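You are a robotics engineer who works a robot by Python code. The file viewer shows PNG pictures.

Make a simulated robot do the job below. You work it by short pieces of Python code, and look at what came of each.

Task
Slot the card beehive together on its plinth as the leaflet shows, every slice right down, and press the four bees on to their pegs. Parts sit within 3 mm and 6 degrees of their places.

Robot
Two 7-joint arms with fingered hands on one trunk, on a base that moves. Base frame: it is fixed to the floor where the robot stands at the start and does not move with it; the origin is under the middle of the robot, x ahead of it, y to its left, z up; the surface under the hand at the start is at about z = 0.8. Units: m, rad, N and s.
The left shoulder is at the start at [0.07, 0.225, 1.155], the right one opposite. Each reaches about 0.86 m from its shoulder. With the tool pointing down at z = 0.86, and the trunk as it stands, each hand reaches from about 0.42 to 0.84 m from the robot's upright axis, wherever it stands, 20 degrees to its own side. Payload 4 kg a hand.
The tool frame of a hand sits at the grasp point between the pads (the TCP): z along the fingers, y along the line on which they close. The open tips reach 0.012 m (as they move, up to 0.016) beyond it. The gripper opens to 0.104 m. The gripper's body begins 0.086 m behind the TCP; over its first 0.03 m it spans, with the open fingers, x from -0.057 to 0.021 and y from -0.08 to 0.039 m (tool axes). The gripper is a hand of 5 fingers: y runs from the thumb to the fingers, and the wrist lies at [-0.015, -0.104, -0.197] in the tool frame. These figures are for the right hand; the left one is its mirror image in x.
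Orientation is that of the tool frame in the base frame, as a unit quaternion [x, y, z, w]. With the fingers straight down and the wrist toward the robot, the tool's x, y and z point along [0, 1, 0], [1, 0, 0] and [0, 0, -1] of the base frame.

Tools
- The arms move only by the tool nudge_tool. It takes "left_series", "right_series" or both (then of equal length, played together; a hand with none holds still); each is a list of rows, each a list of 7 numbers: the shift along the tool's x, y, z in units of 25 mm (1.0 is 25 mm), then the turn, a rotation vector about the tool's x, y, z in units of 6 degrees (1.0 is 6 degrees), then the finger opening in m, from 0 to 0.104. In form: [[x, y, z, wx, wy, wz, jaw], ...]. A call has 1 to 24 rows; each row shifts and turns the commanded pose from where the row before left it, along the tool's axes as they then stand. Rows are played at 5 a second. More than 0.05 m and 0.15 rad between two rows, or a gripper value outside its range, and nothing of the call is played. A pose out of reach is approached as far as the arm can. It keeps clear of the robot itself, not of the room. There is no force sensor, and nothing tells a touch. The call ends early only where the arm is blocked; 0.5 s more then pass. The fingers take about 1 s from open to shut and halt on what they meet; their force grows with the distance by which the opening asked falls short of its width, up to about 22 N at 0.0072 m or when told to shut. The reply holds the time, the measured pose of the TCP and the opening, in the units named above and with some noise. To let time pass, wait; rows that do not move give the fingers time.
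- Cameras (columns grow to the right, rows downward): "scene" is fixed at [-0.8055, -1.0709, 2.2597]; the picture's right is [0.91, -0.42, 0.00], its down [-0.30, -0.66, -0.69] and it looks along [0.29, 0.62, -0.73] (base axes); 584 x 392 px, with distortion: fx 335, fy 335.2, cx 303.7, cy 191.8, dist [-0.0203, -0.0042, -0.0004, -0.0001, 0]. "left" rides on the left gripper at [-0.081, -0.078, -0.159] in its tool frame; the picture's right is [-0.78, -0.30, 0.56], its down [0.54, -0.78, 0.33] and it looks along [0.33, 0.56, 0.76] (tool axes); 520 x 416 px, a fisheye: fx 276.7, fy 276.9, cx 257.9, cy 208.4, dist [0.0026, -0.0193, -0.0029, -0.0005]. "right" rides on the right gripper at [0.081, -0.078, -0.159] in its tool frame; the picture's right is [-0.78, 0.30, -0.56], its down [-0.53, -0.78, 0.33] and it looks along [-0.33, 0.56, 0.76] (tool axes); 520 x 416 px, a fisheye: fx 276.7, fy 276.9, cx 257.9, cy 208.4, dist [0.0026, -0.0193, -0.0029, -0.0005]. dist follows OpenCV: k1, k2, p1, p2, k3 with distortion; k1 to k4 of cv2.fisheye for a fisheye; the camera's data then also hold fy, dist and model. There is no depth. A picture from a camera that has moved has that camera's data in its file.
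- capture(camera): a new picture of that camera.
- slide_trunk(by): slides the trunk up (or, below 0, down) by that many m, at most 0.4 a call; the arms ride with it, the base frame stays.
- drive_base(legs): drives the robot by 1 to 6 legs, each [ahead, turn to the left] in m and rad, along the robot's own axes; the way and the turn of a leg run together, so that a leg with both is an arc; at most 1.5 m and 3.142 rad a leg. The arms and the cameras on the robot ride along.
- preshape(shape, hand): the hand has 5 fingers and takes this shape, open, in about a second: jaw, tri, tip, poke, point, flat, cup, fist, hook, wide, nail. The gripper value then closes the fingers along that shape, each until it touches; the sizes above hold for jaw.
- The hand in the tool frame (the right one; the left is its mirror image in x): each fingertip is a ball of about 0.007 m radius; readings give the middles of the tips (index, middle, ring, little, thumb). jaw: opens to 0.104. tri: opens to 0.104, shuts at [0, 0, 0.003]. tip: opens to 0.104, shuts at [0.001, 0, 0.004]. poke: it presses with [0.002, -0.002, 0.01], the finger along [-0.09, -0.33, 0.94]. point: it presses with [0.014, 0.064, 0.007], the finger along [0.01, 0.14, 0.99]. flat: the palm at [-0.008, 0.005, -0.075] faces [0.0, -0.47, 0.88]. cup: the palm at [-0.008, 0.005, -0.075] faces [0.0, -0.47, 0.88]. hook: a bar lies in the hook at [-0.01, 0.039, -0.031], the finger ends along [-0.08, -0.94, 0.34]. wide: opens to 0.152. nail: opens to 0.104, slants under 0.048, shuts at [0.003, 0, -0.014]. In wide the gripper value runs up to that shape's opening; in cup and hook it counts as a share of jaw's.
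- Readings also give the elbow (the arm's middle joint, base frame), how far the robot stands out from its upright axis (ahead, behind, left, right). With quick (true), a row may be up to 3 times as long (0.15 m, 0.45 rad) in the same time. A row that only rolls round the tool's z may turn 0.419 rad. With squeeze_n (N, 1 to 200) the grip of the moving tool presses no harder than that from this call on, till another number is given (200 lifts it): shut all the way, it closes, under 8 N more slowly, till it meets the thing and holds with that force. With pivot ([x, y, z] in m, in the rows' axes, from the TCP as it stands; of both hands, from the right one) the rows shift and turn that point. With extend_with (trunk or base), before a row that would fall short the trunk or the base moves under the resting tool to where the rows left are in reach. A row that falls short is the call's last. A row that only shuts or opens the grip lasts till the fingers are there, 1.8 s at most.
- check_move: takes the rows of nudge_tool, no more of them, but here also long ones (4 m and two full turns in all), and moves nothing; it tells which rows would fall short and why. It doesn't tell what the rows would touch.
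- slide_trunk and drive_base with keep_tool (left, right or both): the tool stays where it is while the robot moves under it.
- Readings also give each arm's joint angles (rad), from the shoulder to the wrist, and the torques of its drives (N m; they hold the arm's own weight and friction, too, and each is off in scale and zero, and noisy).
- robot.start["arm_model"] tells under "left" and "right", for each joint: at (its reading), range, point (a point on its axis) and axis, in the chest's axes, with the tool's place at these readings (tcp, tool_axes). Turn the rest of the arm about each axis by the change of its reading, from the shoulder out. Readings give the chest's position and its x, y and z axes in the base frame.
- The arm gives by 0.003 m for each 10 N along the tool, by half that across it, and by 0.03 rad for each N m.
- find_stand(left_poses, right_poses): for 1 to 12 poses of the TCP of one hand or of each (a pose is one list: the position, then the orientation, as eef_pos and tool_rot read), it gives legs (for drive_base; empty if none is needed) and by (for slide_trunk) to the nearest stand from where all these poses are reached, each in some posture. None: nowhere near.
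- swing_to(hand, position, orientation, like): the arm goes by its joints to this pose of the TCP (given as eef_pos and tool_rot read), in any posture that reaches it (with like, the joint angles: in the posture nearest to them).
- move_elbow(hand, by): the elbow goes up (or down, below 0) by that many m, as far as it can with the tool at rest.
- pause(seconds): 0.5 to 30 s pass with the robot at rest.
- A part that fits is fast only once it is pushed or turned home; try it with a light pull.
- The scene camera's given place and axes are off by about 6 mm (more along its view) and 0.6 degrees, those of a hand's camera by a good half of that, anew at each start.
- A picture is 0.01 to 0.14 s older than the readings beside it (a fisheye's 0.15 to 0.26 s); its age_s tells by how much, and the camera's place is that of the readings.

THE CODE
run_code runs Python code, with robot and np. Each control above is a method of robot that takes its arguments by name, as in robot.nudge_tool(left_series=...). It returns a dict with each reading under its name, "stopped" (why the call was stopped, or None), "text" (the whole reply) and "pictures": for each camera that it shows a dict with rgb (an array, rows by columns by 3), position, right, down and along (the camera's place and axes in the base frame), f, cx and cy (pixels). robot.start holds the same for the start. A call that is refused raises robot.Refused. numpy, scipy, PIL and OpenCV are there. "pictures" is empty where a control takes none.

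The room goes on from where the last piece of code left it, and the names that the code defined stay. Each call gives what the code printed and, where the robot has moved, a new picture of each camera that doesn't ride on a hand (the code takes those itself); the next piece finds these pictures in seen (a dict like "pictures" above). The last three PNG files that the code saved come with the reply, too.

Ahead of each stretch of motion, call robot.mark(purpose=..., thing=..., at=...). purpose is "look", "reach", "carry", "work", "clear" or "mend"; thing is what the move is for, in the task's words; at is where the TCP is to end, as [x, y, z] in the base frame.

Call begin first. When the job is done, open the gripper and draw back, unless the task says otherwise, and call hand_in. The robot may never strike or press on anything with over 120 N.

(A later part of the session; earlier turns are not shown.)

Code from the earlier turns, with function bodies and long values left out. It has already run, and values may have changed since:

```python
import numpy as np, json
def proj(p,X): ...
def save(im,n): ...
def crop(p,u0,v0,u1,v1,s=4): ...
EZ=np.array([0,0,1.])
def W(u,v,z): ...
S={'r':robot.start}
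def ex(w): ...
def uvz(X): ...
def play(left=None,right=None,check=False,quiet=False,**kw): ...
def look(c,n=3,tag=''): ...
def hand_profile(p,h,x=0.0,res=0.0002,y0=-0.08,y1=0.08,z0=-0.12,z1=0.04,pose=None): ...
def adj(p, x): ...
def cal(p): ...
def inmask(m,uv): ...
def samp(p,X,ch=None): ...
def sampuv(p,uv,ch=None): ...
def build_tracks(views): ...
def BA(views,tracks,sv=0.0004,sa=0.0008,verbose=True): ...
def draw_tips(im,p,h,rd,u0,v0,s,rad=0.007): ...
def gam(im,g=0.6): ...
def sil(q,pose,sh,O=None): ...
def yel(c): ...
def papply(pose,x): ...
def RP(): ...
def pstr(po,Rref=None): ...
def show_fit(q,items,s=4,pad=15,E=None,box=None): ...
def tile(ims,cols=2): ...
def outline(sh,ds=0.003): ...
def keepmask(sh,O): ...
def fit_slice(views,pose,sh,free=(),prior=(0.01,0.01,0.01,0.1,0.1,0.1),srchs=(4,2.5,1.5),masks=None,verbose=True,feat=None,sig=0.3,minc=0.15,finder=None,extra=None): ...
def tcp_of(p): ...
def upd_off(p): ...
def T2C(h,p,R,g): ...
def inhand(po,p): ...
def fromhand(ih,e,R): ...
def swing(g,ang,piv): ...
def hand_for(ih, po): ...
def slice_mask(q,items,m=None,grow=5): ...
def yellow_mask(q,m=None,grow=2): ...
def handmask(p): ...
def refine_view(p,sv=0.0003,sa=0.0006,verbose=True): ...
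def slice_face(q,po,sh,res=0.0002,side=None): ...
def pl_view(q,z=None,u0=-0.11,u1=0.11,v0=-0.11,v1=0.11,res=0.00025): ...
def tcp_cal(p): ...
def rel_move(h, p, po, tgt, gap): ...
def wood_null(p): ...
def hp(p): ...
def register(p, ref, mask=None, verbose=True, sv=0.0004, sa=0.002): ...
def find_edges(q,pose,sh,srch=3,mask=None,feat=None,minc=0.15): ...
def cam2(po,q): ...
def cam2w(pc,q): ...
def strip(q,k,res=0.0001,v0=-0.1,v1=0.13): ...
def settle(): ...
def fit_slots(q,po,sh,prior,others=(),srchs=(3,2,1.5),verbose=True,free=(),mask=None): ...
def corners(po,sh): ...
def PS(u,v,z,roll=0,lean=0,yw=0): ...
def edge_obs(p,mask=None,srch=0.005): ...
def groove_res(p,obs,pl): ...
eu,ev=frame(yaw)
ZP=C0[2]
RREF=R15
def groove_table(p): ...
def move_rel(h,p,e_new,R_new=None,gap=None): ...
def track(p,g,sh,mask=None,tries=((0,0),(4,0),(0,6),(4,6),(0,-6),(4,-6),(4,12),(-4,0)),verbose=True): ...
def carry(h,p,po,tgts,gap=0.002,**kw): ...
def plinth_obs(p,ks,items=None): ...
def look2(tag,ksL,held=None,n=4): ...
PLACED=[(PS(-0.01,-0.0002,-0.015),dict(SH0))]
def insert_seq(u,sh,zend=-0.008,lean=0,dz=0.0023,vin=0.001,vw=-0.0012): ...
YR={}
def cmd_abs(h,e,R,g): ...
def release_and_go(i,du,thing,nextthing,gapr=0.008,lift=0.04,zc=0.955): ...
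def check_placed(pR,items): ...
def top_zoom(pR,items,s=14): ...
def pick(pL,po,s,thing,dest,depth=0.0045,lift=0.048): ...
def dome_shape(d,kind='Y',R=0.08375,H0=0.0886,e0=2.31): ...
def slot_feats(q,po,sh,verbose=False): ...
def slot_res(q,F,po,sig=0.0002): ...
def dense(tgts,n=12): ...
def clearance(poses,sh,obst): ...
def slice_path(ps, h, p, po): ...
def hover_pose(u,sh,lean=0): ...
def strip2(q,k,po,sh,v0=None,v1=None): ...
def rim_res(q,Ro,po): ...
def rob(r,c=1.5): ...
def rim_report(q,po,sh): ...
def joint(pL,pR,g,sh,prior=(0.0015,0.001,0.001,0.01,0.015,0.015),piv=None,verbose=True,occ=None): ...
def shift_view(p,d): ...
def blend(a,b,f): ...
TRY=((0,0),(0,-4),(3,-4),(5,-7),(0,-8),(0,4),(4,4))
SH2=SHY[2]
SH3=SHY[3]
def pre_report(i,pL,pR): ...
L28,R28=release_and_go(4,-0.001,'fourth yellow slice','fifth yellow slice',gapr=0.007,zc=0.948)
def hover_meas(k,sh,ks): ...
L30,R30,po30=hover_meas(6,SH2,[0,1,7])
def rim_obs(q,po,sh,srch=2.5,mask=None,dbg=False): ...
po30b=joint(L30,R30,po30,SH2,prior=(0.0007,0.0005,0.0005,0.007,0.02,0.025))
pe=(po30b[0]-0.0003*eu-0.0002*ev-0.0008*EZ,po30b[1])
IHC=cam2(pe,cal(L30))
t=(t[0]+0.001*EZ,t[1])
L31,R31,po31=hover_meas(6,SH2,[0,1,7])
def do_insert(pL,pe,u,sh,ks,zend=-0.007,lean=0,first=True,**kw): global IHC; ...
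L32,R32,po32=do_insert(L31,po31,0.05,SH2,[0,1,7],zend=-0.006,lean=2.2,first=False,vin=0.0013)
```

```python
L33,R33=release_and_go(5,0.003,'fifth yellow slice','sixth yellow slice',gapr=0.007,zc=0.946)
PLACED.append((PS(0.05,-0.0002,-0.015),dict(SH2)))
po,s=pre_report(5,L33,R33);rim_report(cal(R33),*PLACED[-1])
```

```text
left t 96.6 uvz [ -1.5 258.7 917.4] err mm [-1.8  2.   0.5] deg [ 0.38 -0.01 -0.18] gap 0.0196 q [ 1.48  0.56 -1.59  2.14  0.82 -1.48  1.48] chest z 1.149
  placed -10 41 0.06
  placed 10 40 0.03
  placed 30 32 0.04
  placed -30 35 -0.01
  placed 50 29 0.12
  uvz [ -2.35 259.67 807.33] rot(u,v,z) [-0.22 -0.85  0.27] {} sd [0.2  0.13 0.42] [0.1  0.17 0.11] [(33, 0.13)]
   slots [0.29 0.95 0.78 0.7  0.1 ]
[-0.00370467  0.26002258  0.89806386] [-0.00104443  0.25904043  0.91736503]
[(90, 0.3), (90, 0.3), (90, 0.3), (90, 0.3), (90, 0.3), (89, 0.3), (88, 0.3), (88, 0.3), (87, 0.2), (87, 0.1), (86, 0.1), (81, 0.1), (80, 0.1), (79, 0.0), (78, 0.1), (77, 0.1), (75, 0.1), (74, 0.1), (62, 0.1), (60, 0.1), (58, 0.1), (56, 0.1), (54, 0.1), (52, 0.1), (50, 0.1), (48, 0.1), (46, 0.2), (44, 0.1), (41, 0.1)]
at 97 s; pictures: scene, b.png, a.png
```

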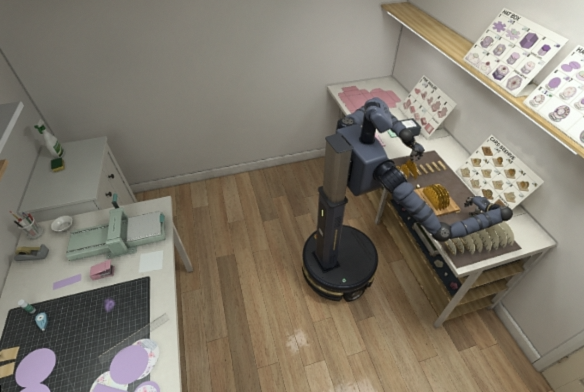

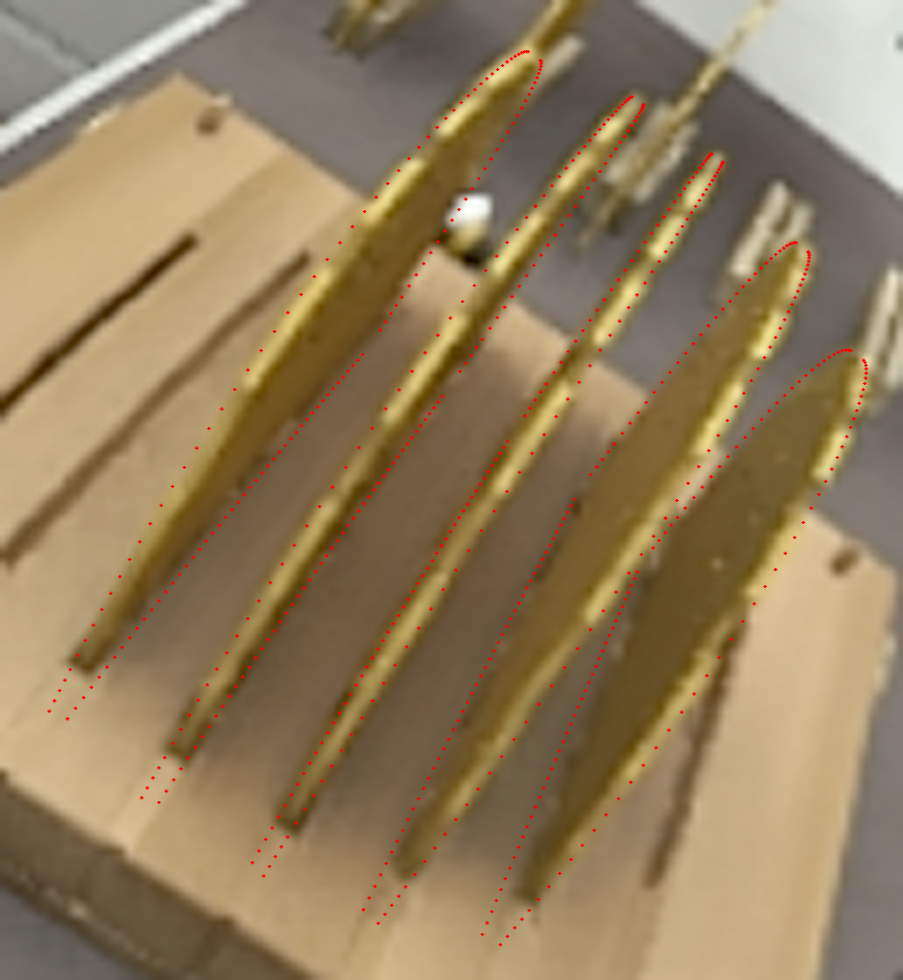

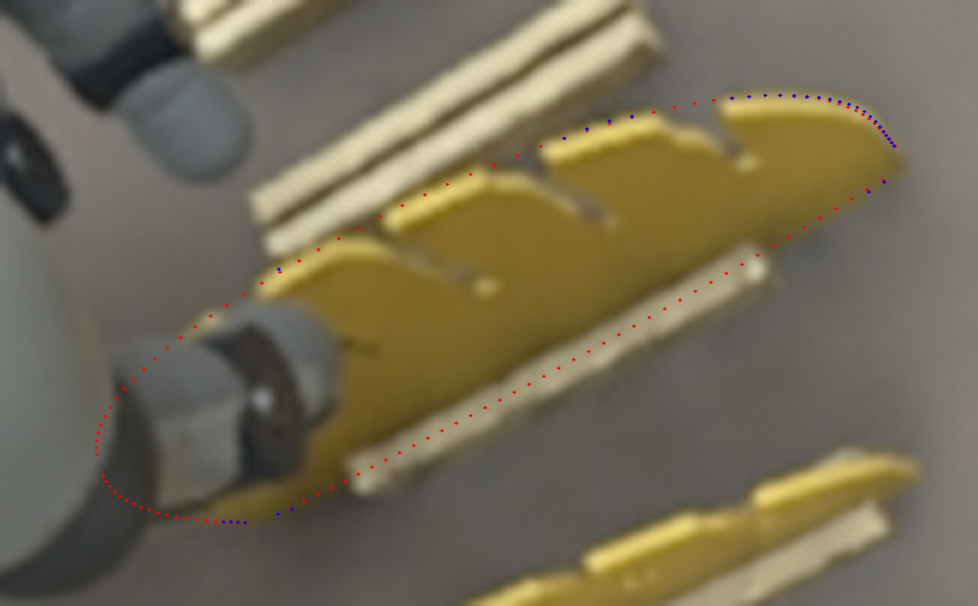

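```python
SH2=dict(SH2,w=0.0677,k=0.0763/0.0677)
po=(po[0]+0.0005*ev,po[1])
L34,g=pick(L33,po,s,'sixth yellow slice',W(-0.05,0,0.905),depth=0.0045,lift=0.06)
po34,_,E=track(L34,g,SH2,tries=TRY)
R34=look('right',3,'lift5');register(R34,RREF,verbose=False)
save(tile([show_fit(cal(L34),[(po34,SH2)],5,E=E[0]),show_fit(cal(R34),[(po34,SH2)],8,pad=8)]),'a.png')
IHC=cam2(po34,cal(L34))
ps=carry('left',L34,po34,[PS(-0.012,0.21,0.058),PS(-0.056,0.145,0.056),PS(-0.055,0.025,0.03,1,-1),hover_pose(-0.05,SH2,-1)],rnd=0.02,step=0.032)
cl=clearance(slice_path(ps,'left',L34,po34),SH2,PLACED+[YR[i] for i in range(6,8)]);print(cl,len(ps))
rr=play(ps,check=True)
assert cl[0]>0.011 and 'every row is in reach' in rr['text']
r=play(ps);settle()
L35,R35,po35=hover_meas(1,SH2,[0,7])
```

```text
[-0.0021, 0.0043, 0.0036] [0.0004, -0.0082, 0.0031] 0.0003
left t 100.8 uvz [ -1.6 259.7 954.2] err mm [-1.7  1.1  1.1] deg [ 0.03  0.17 -0.05] gap 0.0003 q [ 1.52  0.57 -1.54  2.14  0.9  -1.51  1.44] chest z 1.1605
  uvz [ -7.92 259.62 866.33] rot(u,v,z) [-0.3   2.82 -4.19] {} sd [0.16 0.14 0.45] [0.14 0.09 0.08] [(55, 0.1)]
   slots [ 0.19  0.12 -0.11  0.23 -0.17]
(np.float64(0.01089730977857802), (18, 5)) 12
every row is in reach
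left fingertips at the last pose, as now bent (base frame): [[0.401, -0.208, 0.917], [0.389, -0.198, 0.977], [0.387, -0.182, 0.984], [0.386, -0.17, 0.99], [0.389, -0.205, 0.918]]
Traceback (most recent call last):
  File "code68", line 12, in <module>
    assert cl[0]>0.011 and 'every row is in reach' in rr['text']
           ^^^^^^^^^^^^^^^^^^^^^^^^^^^^^^^^^^^^^^^^^^^^^^^^^^^^^
AssertionError
at 101 s; pictures: scene, a.png
```

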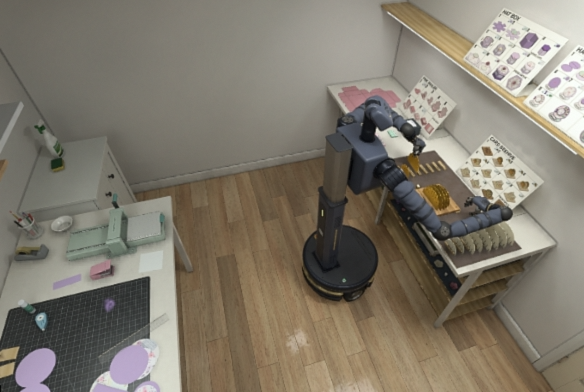

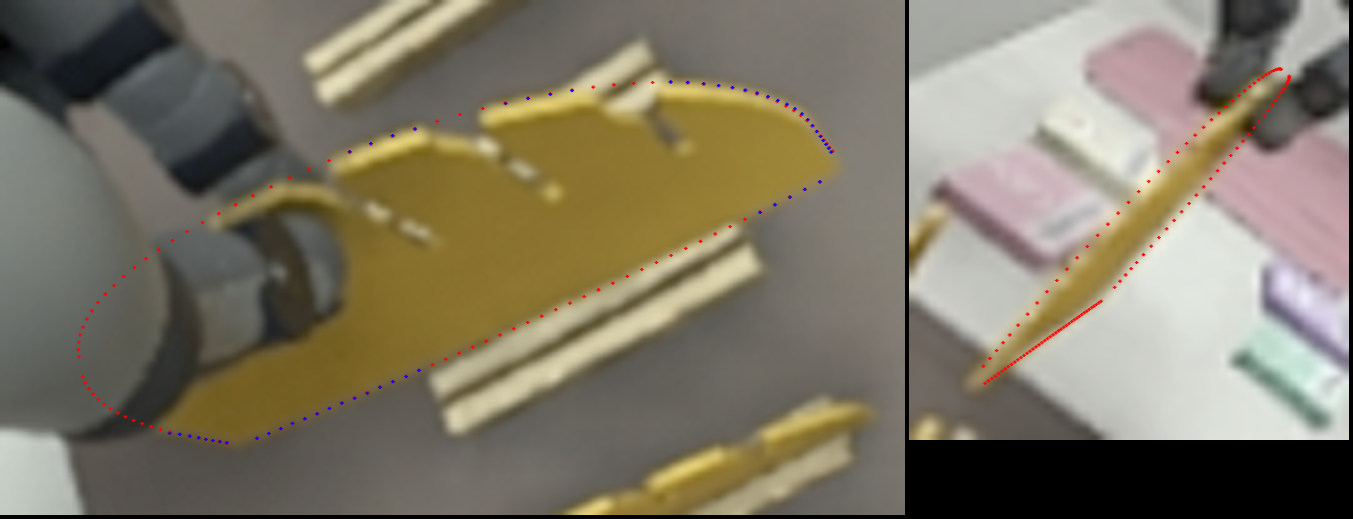

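```python
ps=carry('left',L34,po34,[PS(-0.012,0.21,0.064),PS(-0.056,0.145,0.062),PS(-0.055,0.025,0.03,1,-1),hover_pose(-0.05,SH2,-1)],rnd=0.02,step=0.032)
cl=clearance(slice_path(ps,'left',L34,po34),SH2,PLACED+[YR[i] for i in range(6,8)]);print(cl,len(ps))
rr=play(ps,check=True)
assert cl[0]>0.011 and 'every row is in reach' in rr['text']
r=play(ps);settle()
L35,R35,po35=hover_meas(1,SH2,[0,7])
```

```text
(np.float64(0.015085837997278523), (18, 5)) 12
every row is in reach
left fingertips at the last pose, as now bent (base frame): [[0.401, -0.208, 0.917], [0.389, -0.198, 0.977], [0.387, -0.182, 0.984], [0.386, -0.17, 0.991], [0.389, -0.205, 0.918]]
left t 104.1 uvz [-50.5  -3.4 921.6] err mm [-2.8  0.  -0.2] deg [-0.05  0.4   0.17] gap 0.0003 q [ 1.5  -0.32 -1.67  1.63  0.83 -1.74  1.85] chest z 1.1609
  view left 19 [ 0.57  0.19 -0.11] [-0.012  0.094  0.015] rms 0.23
pred uvz [-5.0500e+01 -5.5000e-01  8.3392e+02] rot(u,v,z) [ 1.7  -0.79  0.18] [array([-50.3, -68.2,   5.6]), array([-50.7,  67.1,   9.6])]
joint uvz [-51.24  -0.88 833.71] rot(u,v,z) [ 1.53 -0.24 -0.22] [array([-51.5, -68.6,   5.6]), array([-51. ,  66.8,   9.2])] [(45, 0.86), (4, 0.97), (28, 0.36), (23, 0.26)] moved [ 0.1 -0.1 -0.2] [-0.18  0.54 -0.41]
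at 105 s; pictures: scene, b.png, c.png
```

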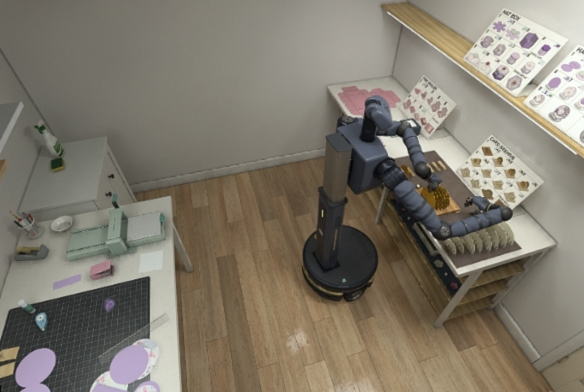

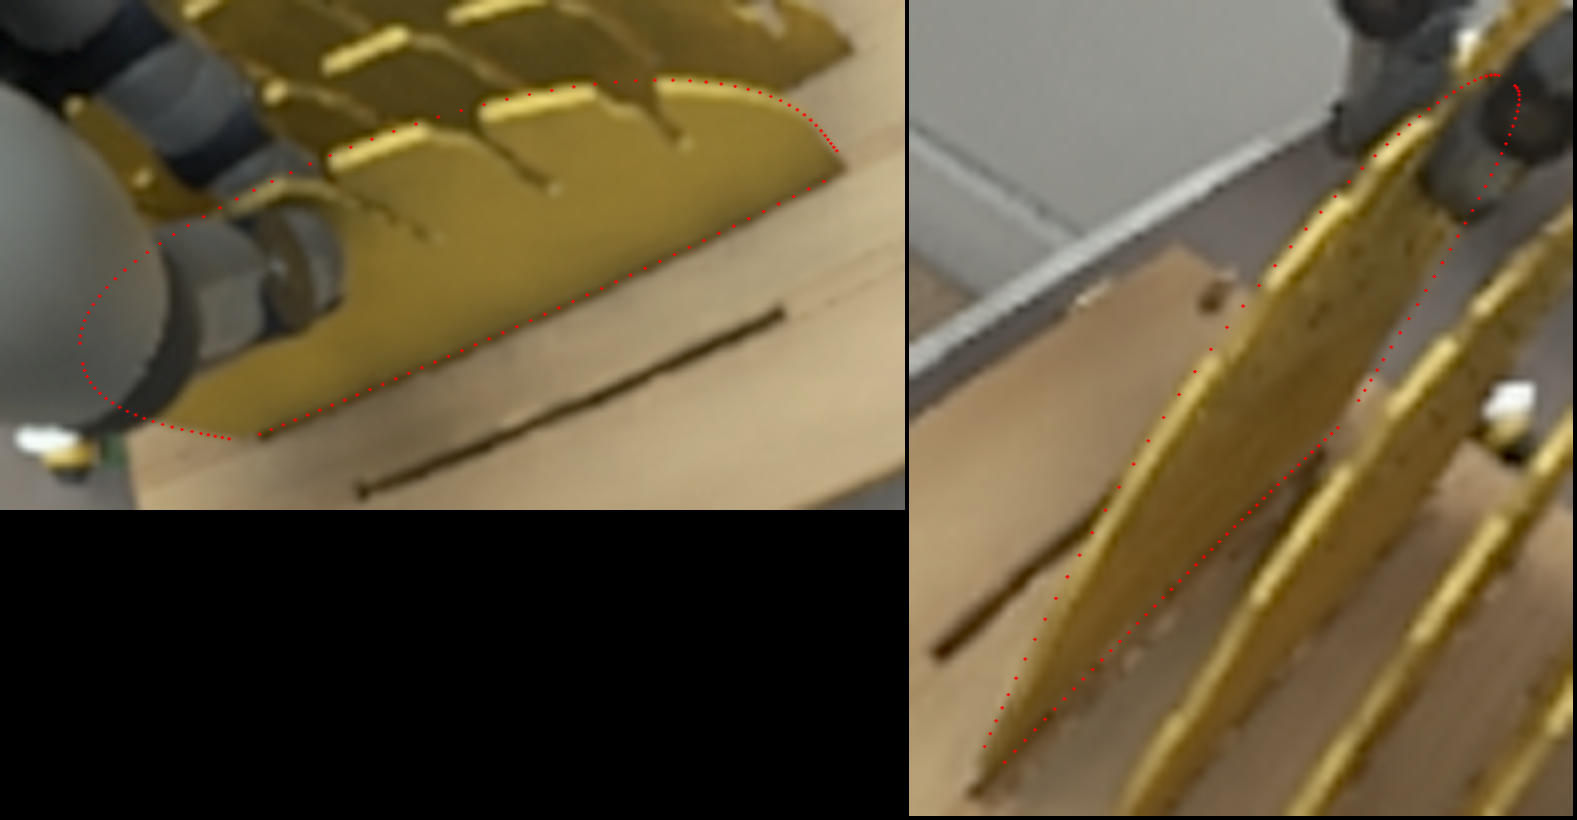

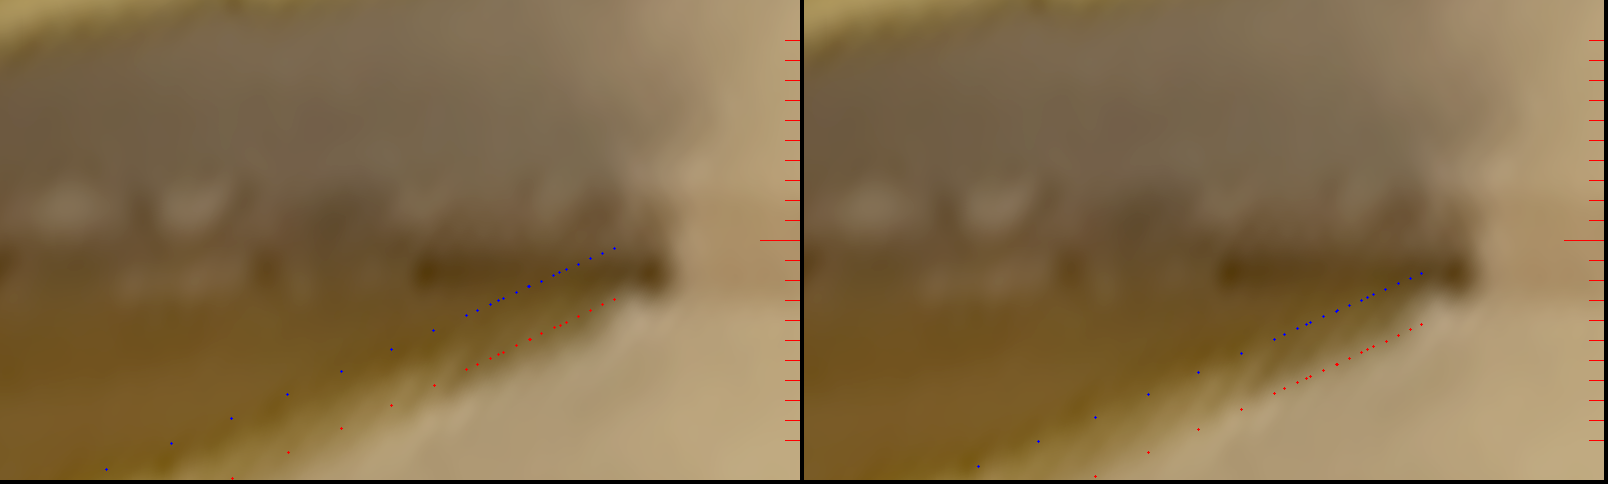

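```python
pe=(po35[0]+0.0003*eu+0.0002*ev,po35[1])
L36,R36,po36=do_insert(L35,pe,-0.05,SH2,[0,7],zend=-0.0065,lean=-1,vin=0.0013)
save(hand_profile(cal(R36),'left',pose=tcp_cal(L36),y0=-0.06,y1=0.06,z0=-0.07,z1=0.03,res=0.00015),'a.png')
```

```text
left t 106.6 uvz [-50.7   1.2 908.7] err mm [-2.3  2.4  0.8] deg [ 0.02 -0.09 -0.09] gap 0.0003 q [ 1.43 -0.29 -1.67  1.66  0.74 -1.77  1.84] chest z 1.1591
  view left 17 [ 0.22  0.13 -0.39] [ 0.006  0.036 -0.027] rms 0.29
pred uvz [-48.72   1.15 819.82] rot(u,v,z) [ 0.73 -1.31 -0.21] [array([-49. , -66.5,  -7.4]), array([-48.5,  68.8,  -5.6])]
joint uvz [-4.7940e+01  8.2000e-01  8.2091e+02] rot(u,v,z) [ 0.31 -2.26 -0.26] [array([-48.2, -66.9,  -5.8]), array([-47.6,  68.5,  -5. ])] [(46, 0.74), (4, 1.24), (27, 1.39), (22, 0.43)] moved [-0.6  0.3  1.1] [-0.42 -0.95 -0.03]
at 107 s; pictures: scene, b.png, a.png
```

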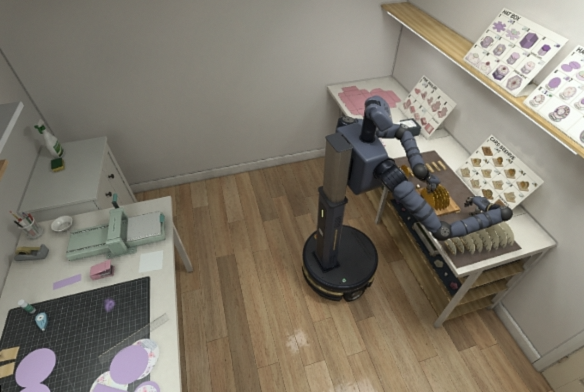

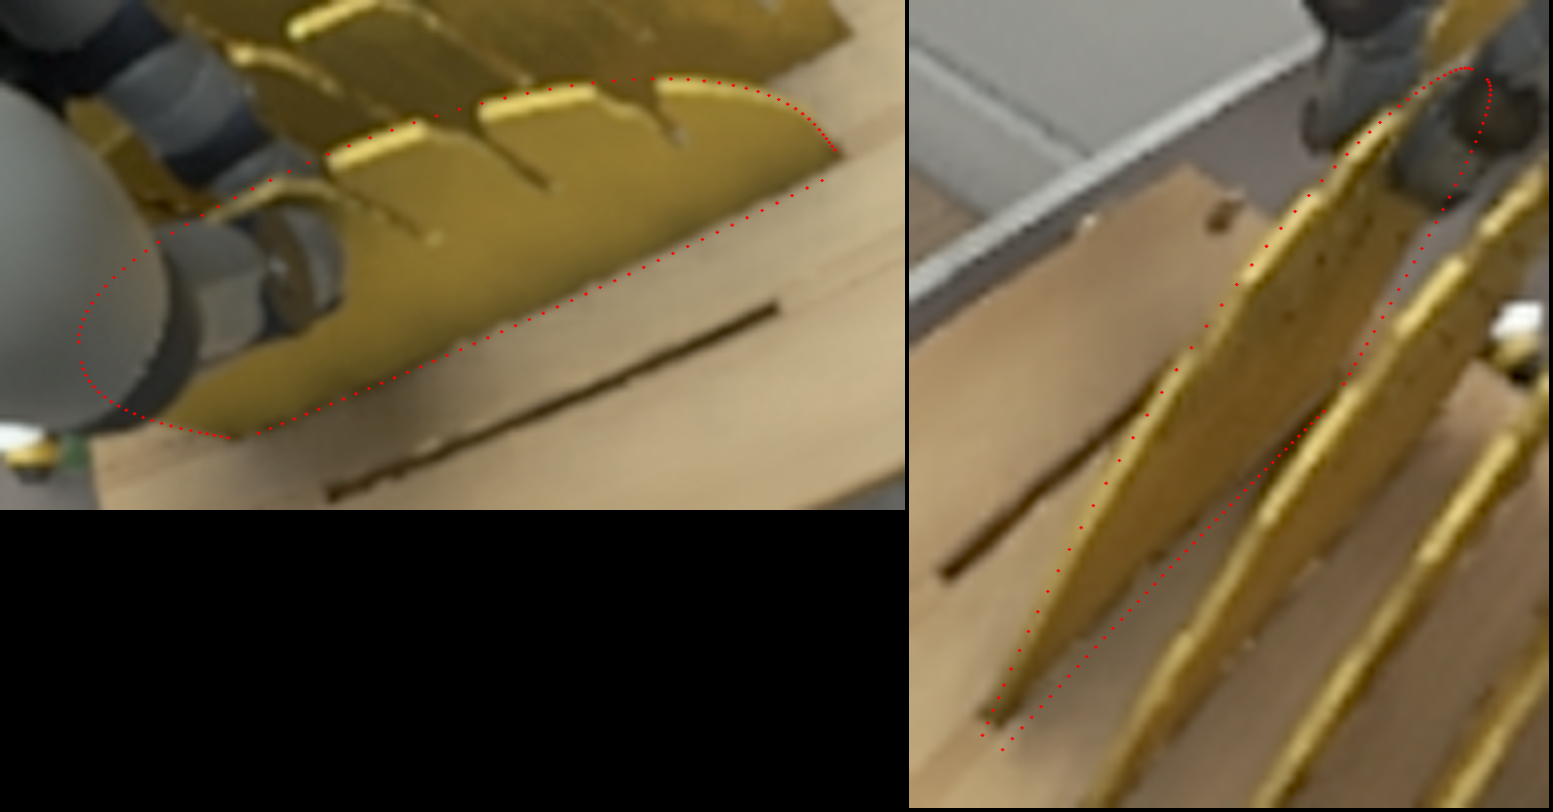

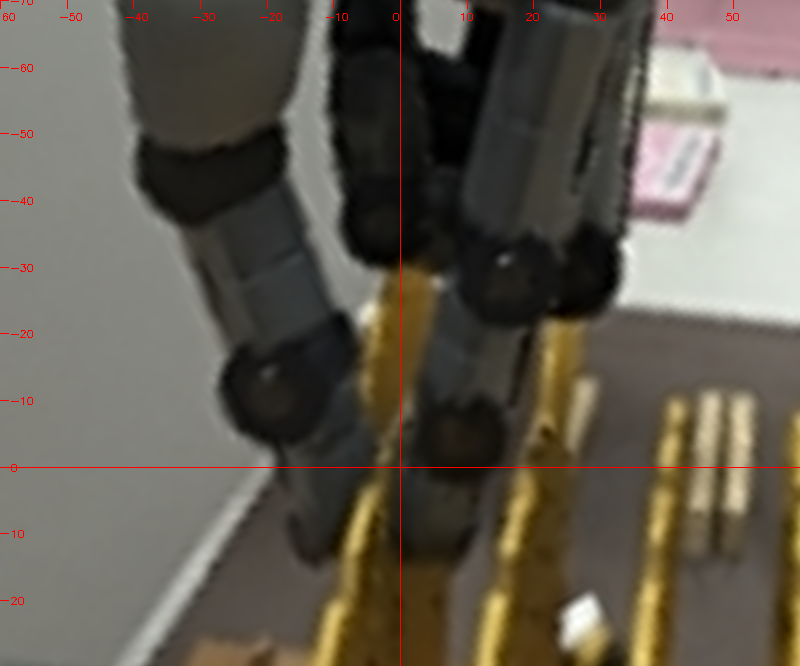

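```python
g=cam2w(IHC,cal(L36))
save(tile([slice_face(cal(L36),g,SH2,0.00025),slice_face(cal(L35),po35,SH2,0.00025)]),'a.png')
save(tile([pl_view(cal(L36),u0=-0.11,u1=0.0,res=0.00025),pl_view(cal(R36),u0=-0.11,u1=0.0,res=0.00025)],1),'b.png');groove_table(L36)
```

```text
0 [-0.11, 0.01, -0.02, 0.13, 0.17, 'e-1:0.2', 'e+1:0.6']
    E1 [-0.1]
    E2 [-0.08, 0.01, -0.04, -0.07, -0.01, 0.05, 0.05, 0.09]
    E3 [-0.01]
at 107 s; pictures: a.png, b.png
```

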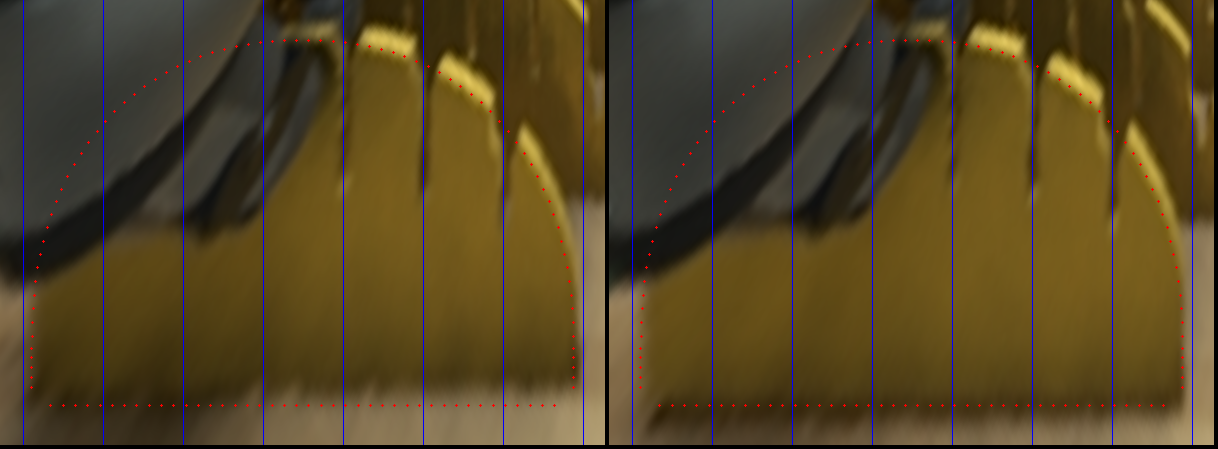

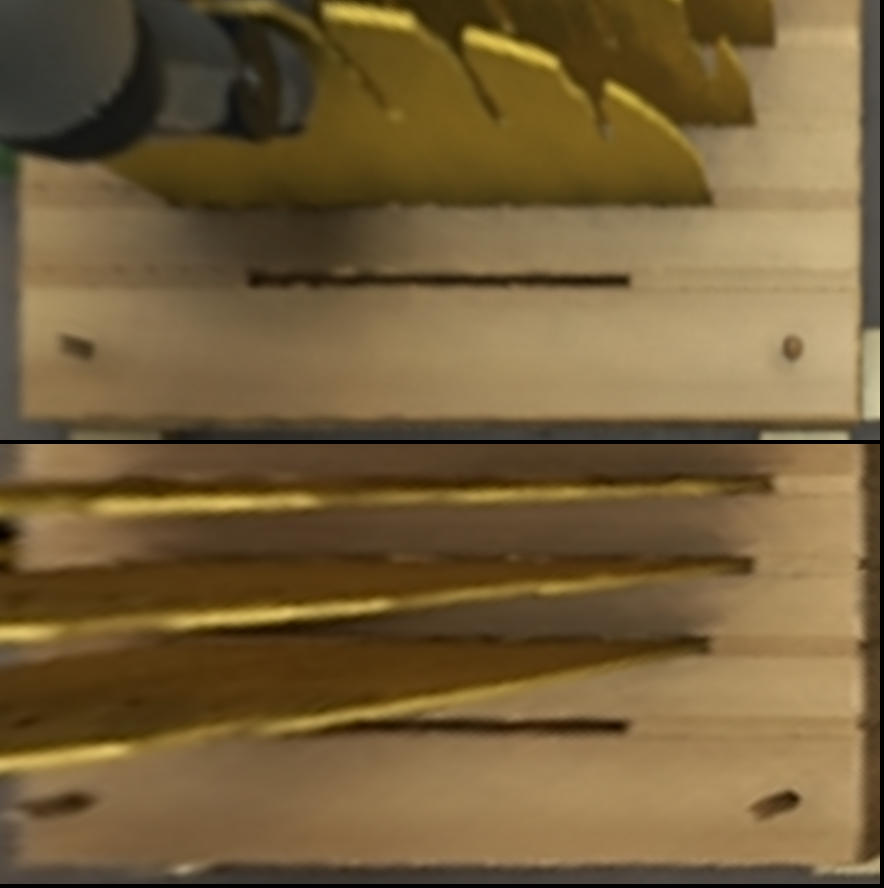

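```python
SH3=dict(SH3,w=0.0468,k=0.056/0.0468)
for i in(6,7): YR[i]=((W(uvz(YR[i][0][0])[0],0.2595,0.807),RP()),dict(SH3,rack=True))
L37,R37=release_and_go(6,-0.001,'sixth yellow slice','seventh yellow slice',gapr=0.007,zc=0.94)
PLACED[-1]=(PLACED[-1][0],dict(SH2));PLACED.append((PS(-0.05,-0.0002,-0.015),dict(SH2)))
po,s=pre_report(6,L37,R37);rim_report(cal(R37),*PLACED[-1])
```

```text
left t 110.9 uvz [-48.4 260.8 898.5] err mm [-2.9  2.8  0.5] deg [0.15 0.25 0.07] gap 0.0166 q [ 1.4   0.59 -1.64  2.27  0.7  -1.54  1.58] chest z 1.1613
  placed -10 39 0.05
  placed 10 41 2.0
  placed 30 33 0.03
  placed -30 35 2.12
  placed 50 29 0.03
  placed -50 33 -0.03
  uvz [-49.06 259.83 807.32] rot(u,v,z) [-0.04 -1.79 -0.06] {} sd [0.74 0.35 0.48] [0.11 0.54 0.24] [(19, 0.12)]
   slots [0.14]
[-0.05127339  0.2598907   0.87828512] [-0.04889955  0.26077815  0.89739   ]
[(91, -0.0), (91, -0.1), (91, -0.2), (91, -0.2), (91, -0.2), (91, -0.0), (90, 0.2), (89, 0.0), (89, -0.0), (88, -0.0), (88, 0.0), (87, 0.0), (82, 0.1), (80, 0.0), (79, 0.1), (78, 0.1), (77, 0.0), (75, 0.0), (64, 0.0), (62, -0.0), (60, -0.0), (58, -0.1), (56, -0.0), (54, -0.1), (52, -0.2), (50, -0.2), (48, -0.2), (46, -0.2), (43, -0.3), (41, -0.4), (39, -0.5), (37, -0.3), (35, -0.3)]
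at 111 s; pictures: scene, b.png, a.png
```

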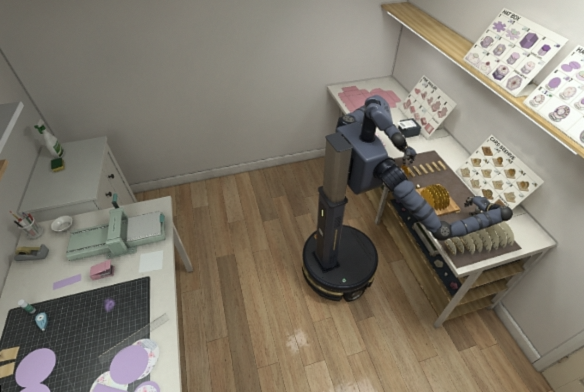

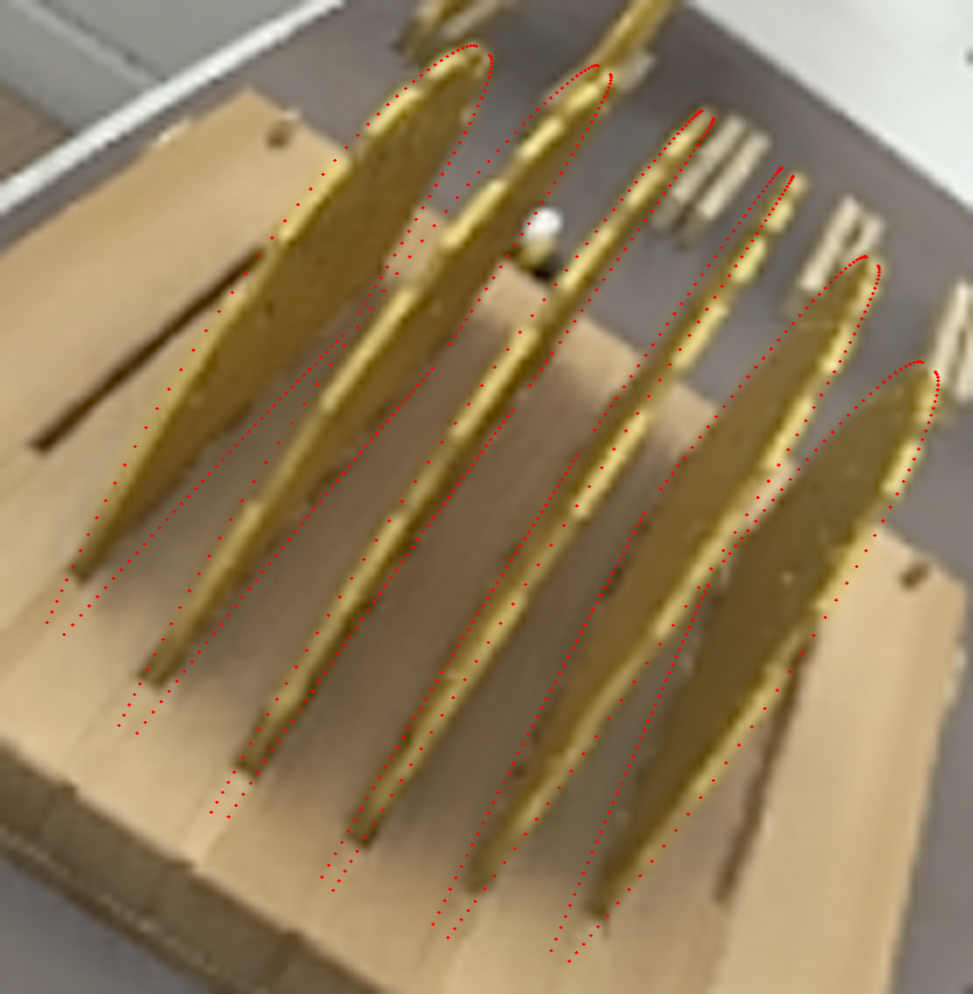

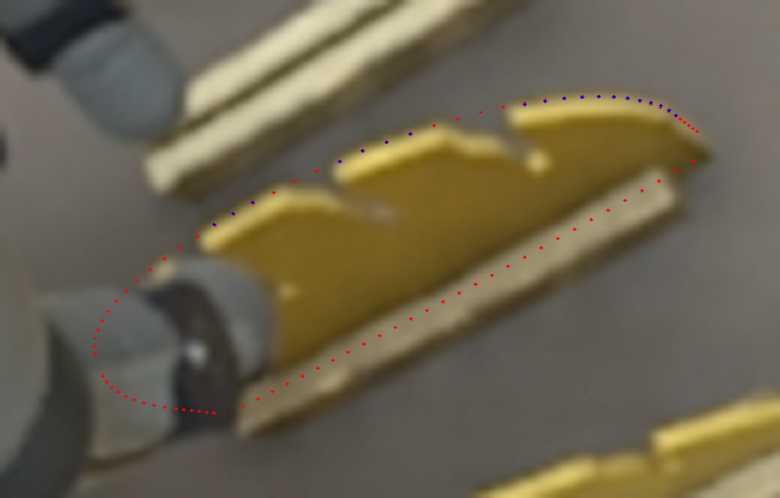

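```python
PLACED[1]=(PS(0.01,-0.0002,-0.015,0,0),PLACED[1][1]);PLACED[3]=(PS(-0.0304,-0.0002,-0.015,0,1.5),PLACED[3][1])
po,s,E=fit_slice([cal(L37),cal(R37),cal(R33),cal(L33)],YR[6][0],YR[6][1],masks=[None,slice_mask(cal(R37),PLACED,grow=2),slice_mask(cal(R33),PLACED[:5],grow=2),None],prior=(0.002,0.003,0.001,0.002,0.02,0.005),srchs=(3,2,1.5))
print(uvz(po[0]+po[1][:,2]*0.071))
po=(po[0],po[1])
L38,g=pick(L37,po,s,'seventh yellow slice',W(0.078,0,0.889),depth=0.0035,lift=0.05)
po38,_,E=track(L38,g,SH3,tries=TRY);print(uvz(tcp_cal(L38)[0]),uvz(po38[0]+po38[1][:,2]*0.071))
R38=look('right',3,'lift6');register(R38,RREF,verbose=False)
save(tile([show_fit(cal(L38),[(po38,SH3)],7,E=E[0]),show_fit(cal(R38),[(po38,SH3)],10,pad=8)]),'a.png');save(slice_face(cal(L38),po38,SH3),'b.png')
```

```text
uvz [-50.49 256.62 809.76] rot(u,v,z) [-0.    0.82 -0.06] {} sd [0.19 0.24 0.42] [0.11 0.2  0.09] [0, (19, 0.18), (19, 0.2), (33, 0.13)]
[-0.04947583  0.25662253  0.88075406]
[-0.0009, 0.0061, 0.0058] [0.0007, -0.007, 0.0029] 0.0001
left t 115.4 uvz [-45.4 256.8 926.6] err mm [-1.6  2.4 -1.3] deg [-0.01  0.36  0.06] gap 0.0001 q [ 1.47  0.58 -1.57  2.28  0.83 -1.57  1.56] chest z 1.152
  uvz [-52.86 260.18 854.19] rot(u,v,z) [-0.7   5.94 -3.9 ] {} sd [0.76 0.57 1.28] [0.29 0.26 0.43] [(31, 0.12)]
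   slots [0.1]
[-0.04560262  0.25600633  0.92750077] [-0.04549629  0.2607903   0.92480613]
at 116 s; pictures: scene, a.png, b.png
```

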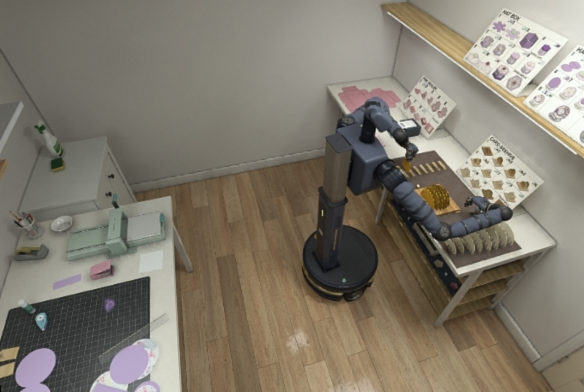

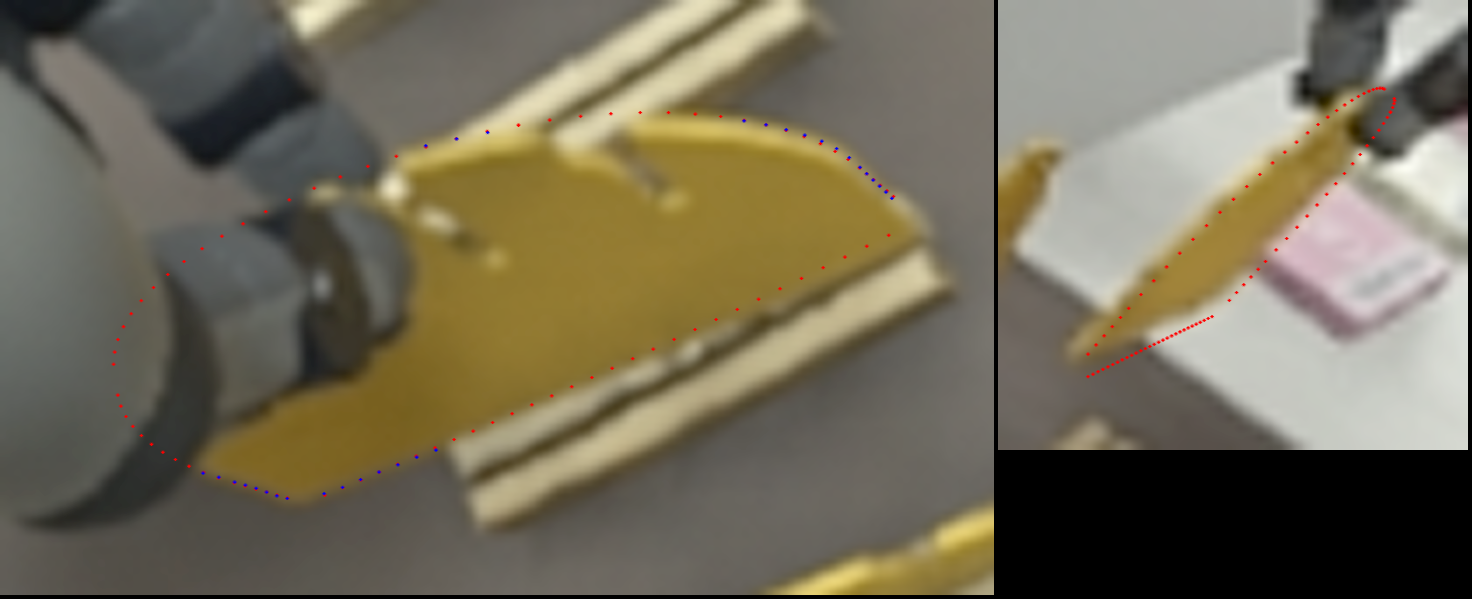

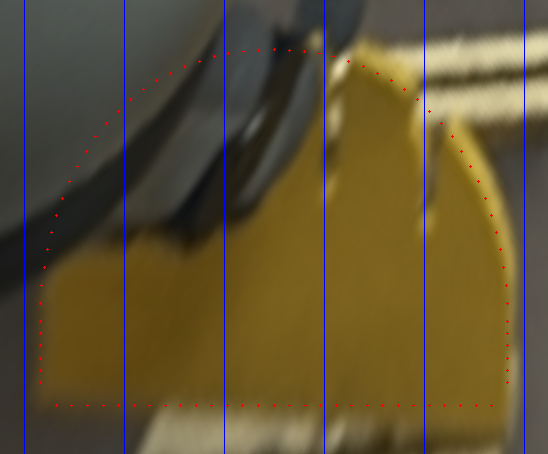

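```python
def fit2(pL,pR,g,sh,prior=(0.005,0.005,0.005,0.1,0.15,0.15),mR=None,mL=None,srchs=(5,4,3,2,1.5,1.5),free=()):
    qL,qR=cal(pL),cal(pR);po=g
    for it in range(2):
        F=slot_feats(qL,po,sh)
        po,s,E=fit_slice([qL,qR],po,sh,prior=prior,srchs=srchs if it==0 else (2,1.5),masks=[mL,mR],extra=lambda p_,s_:slot_res(qL,F,p_,0.0003),verbose=it==1,free=free)
    return po,s,E
for a in (0,4):
    g2=swing((po38[0]+0.003*EZ,po38[1]),ev*np.radians(a),tcp_cal(L38)[0])
    po38b,s_,E=fit2(L38,R38,g2,SH3)
print(uvz(tcp_cal(L38)[0]),uvz(po38b[0]+po38b[1][:,2]*0.071),S['r']['left_fingertips'])
save(tile([show_fit(cal(L38),[(po38b,SH3)],7,E=E[0]),show_fit(cal(R38),[(po38b,SH3)],10,pad=8,E=E[1])]),'a.png');save(slice_face(cal(L38),po38b,SH3),'b.png')
save(hand_profile(cal(R38),'left',pose=tcp_cal(L38),y0=-0.06,y1=0.06,z0=-0.05,z1=0.09,res=0.00018),'c.png')
```

```text
uvz [-54.8  259.45 857.14] rot(u,v,z) [ 1.33  6.68 -4.97] {} sd [0.11 0.14 0.27] [0.53 0.19 0.12] [(32, 0.16), (60, 0.13)]
  uvz [-54.81 259.45 857.12] rot(u,v,z) [ 1.34  6.69 -4.97] {} sd [0.11 0.15 0.28] [0.54 0.2  0.12] [(31, 0.16), (60, 0.13)]
[-0.04560262  0.25600633  0.92750077] [-0.04661934  0.25743061  0.92761685] [[-0.0009, 0.0061, 0.0058], [0.0073, -0.0024, -0.0537], [0.0246, -0.0057, -0.062], [0.0362, -0.0074, -0.0685], [-0.0001, -0.0063, 0.0025]]
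at 116 s; pictures: a.png, b.png, c.png
```

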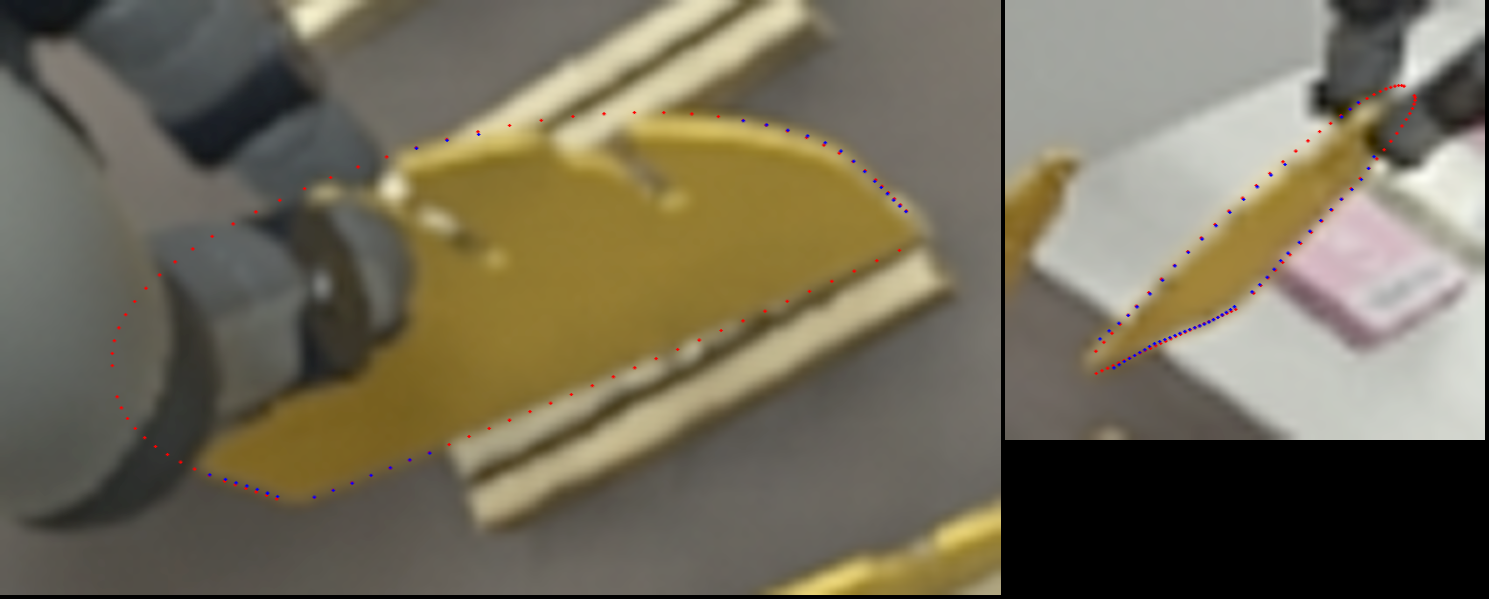

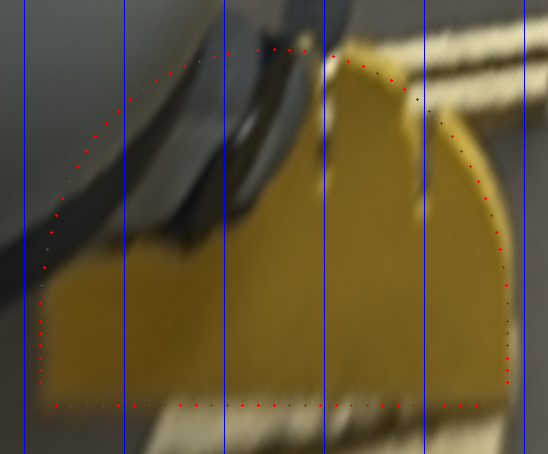

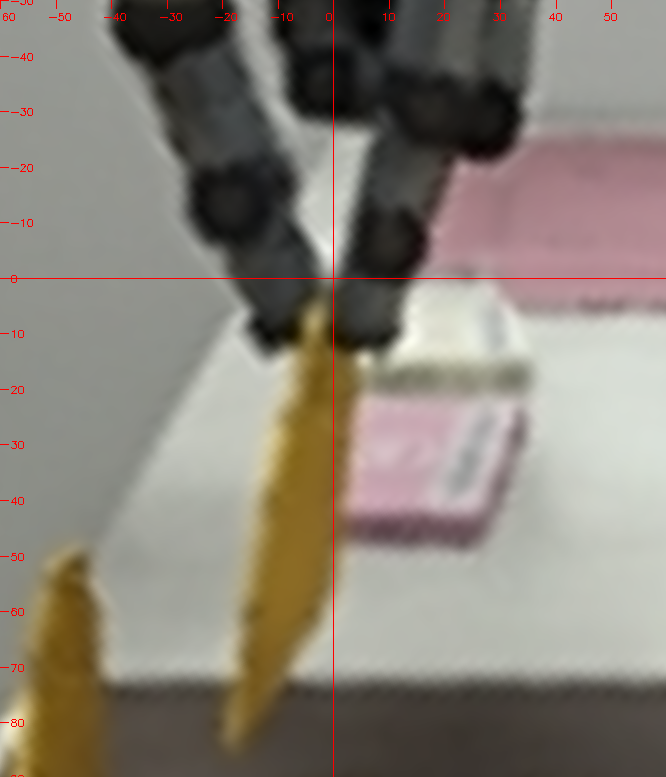

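```python
S['r']=robot.pause(seconds=2.0);print(S['r']['left_fingertips'])
L39=look('left',4,'lift6b');R39=look('right',4,'lift6b');register(R39,RREF,verbose=False)
po39,s_,E=fit2(L39,R39,po38b,SH3,srchs=(3,2,1.5))
a=crop(L38,225,205,365,300,8);b=crop(L39,225,205,365,300,8)
save(np.stack([a[...,0],b[...,0],b[...,0]],-1),'a.png')
```

```text
[[-0.0013, 0.0064, 0.0041], [0.008, -0.0028, -0.0553], [0.0246, -0.0057, -0.062], [0.0362, -0.0074, -0.0685], [-0.0001, -0.0063, 0.0025]]
  uvz [-53.64 258.27 856.89] rot(u,v,z) [ 0.86  5.75 -5.55] {} sd [0.12 0.14 0.29] [0.56 0.21 0.12] [(30, 0.14), (60, 0.12)]
at 118 s; pictures: scene, a.png
```

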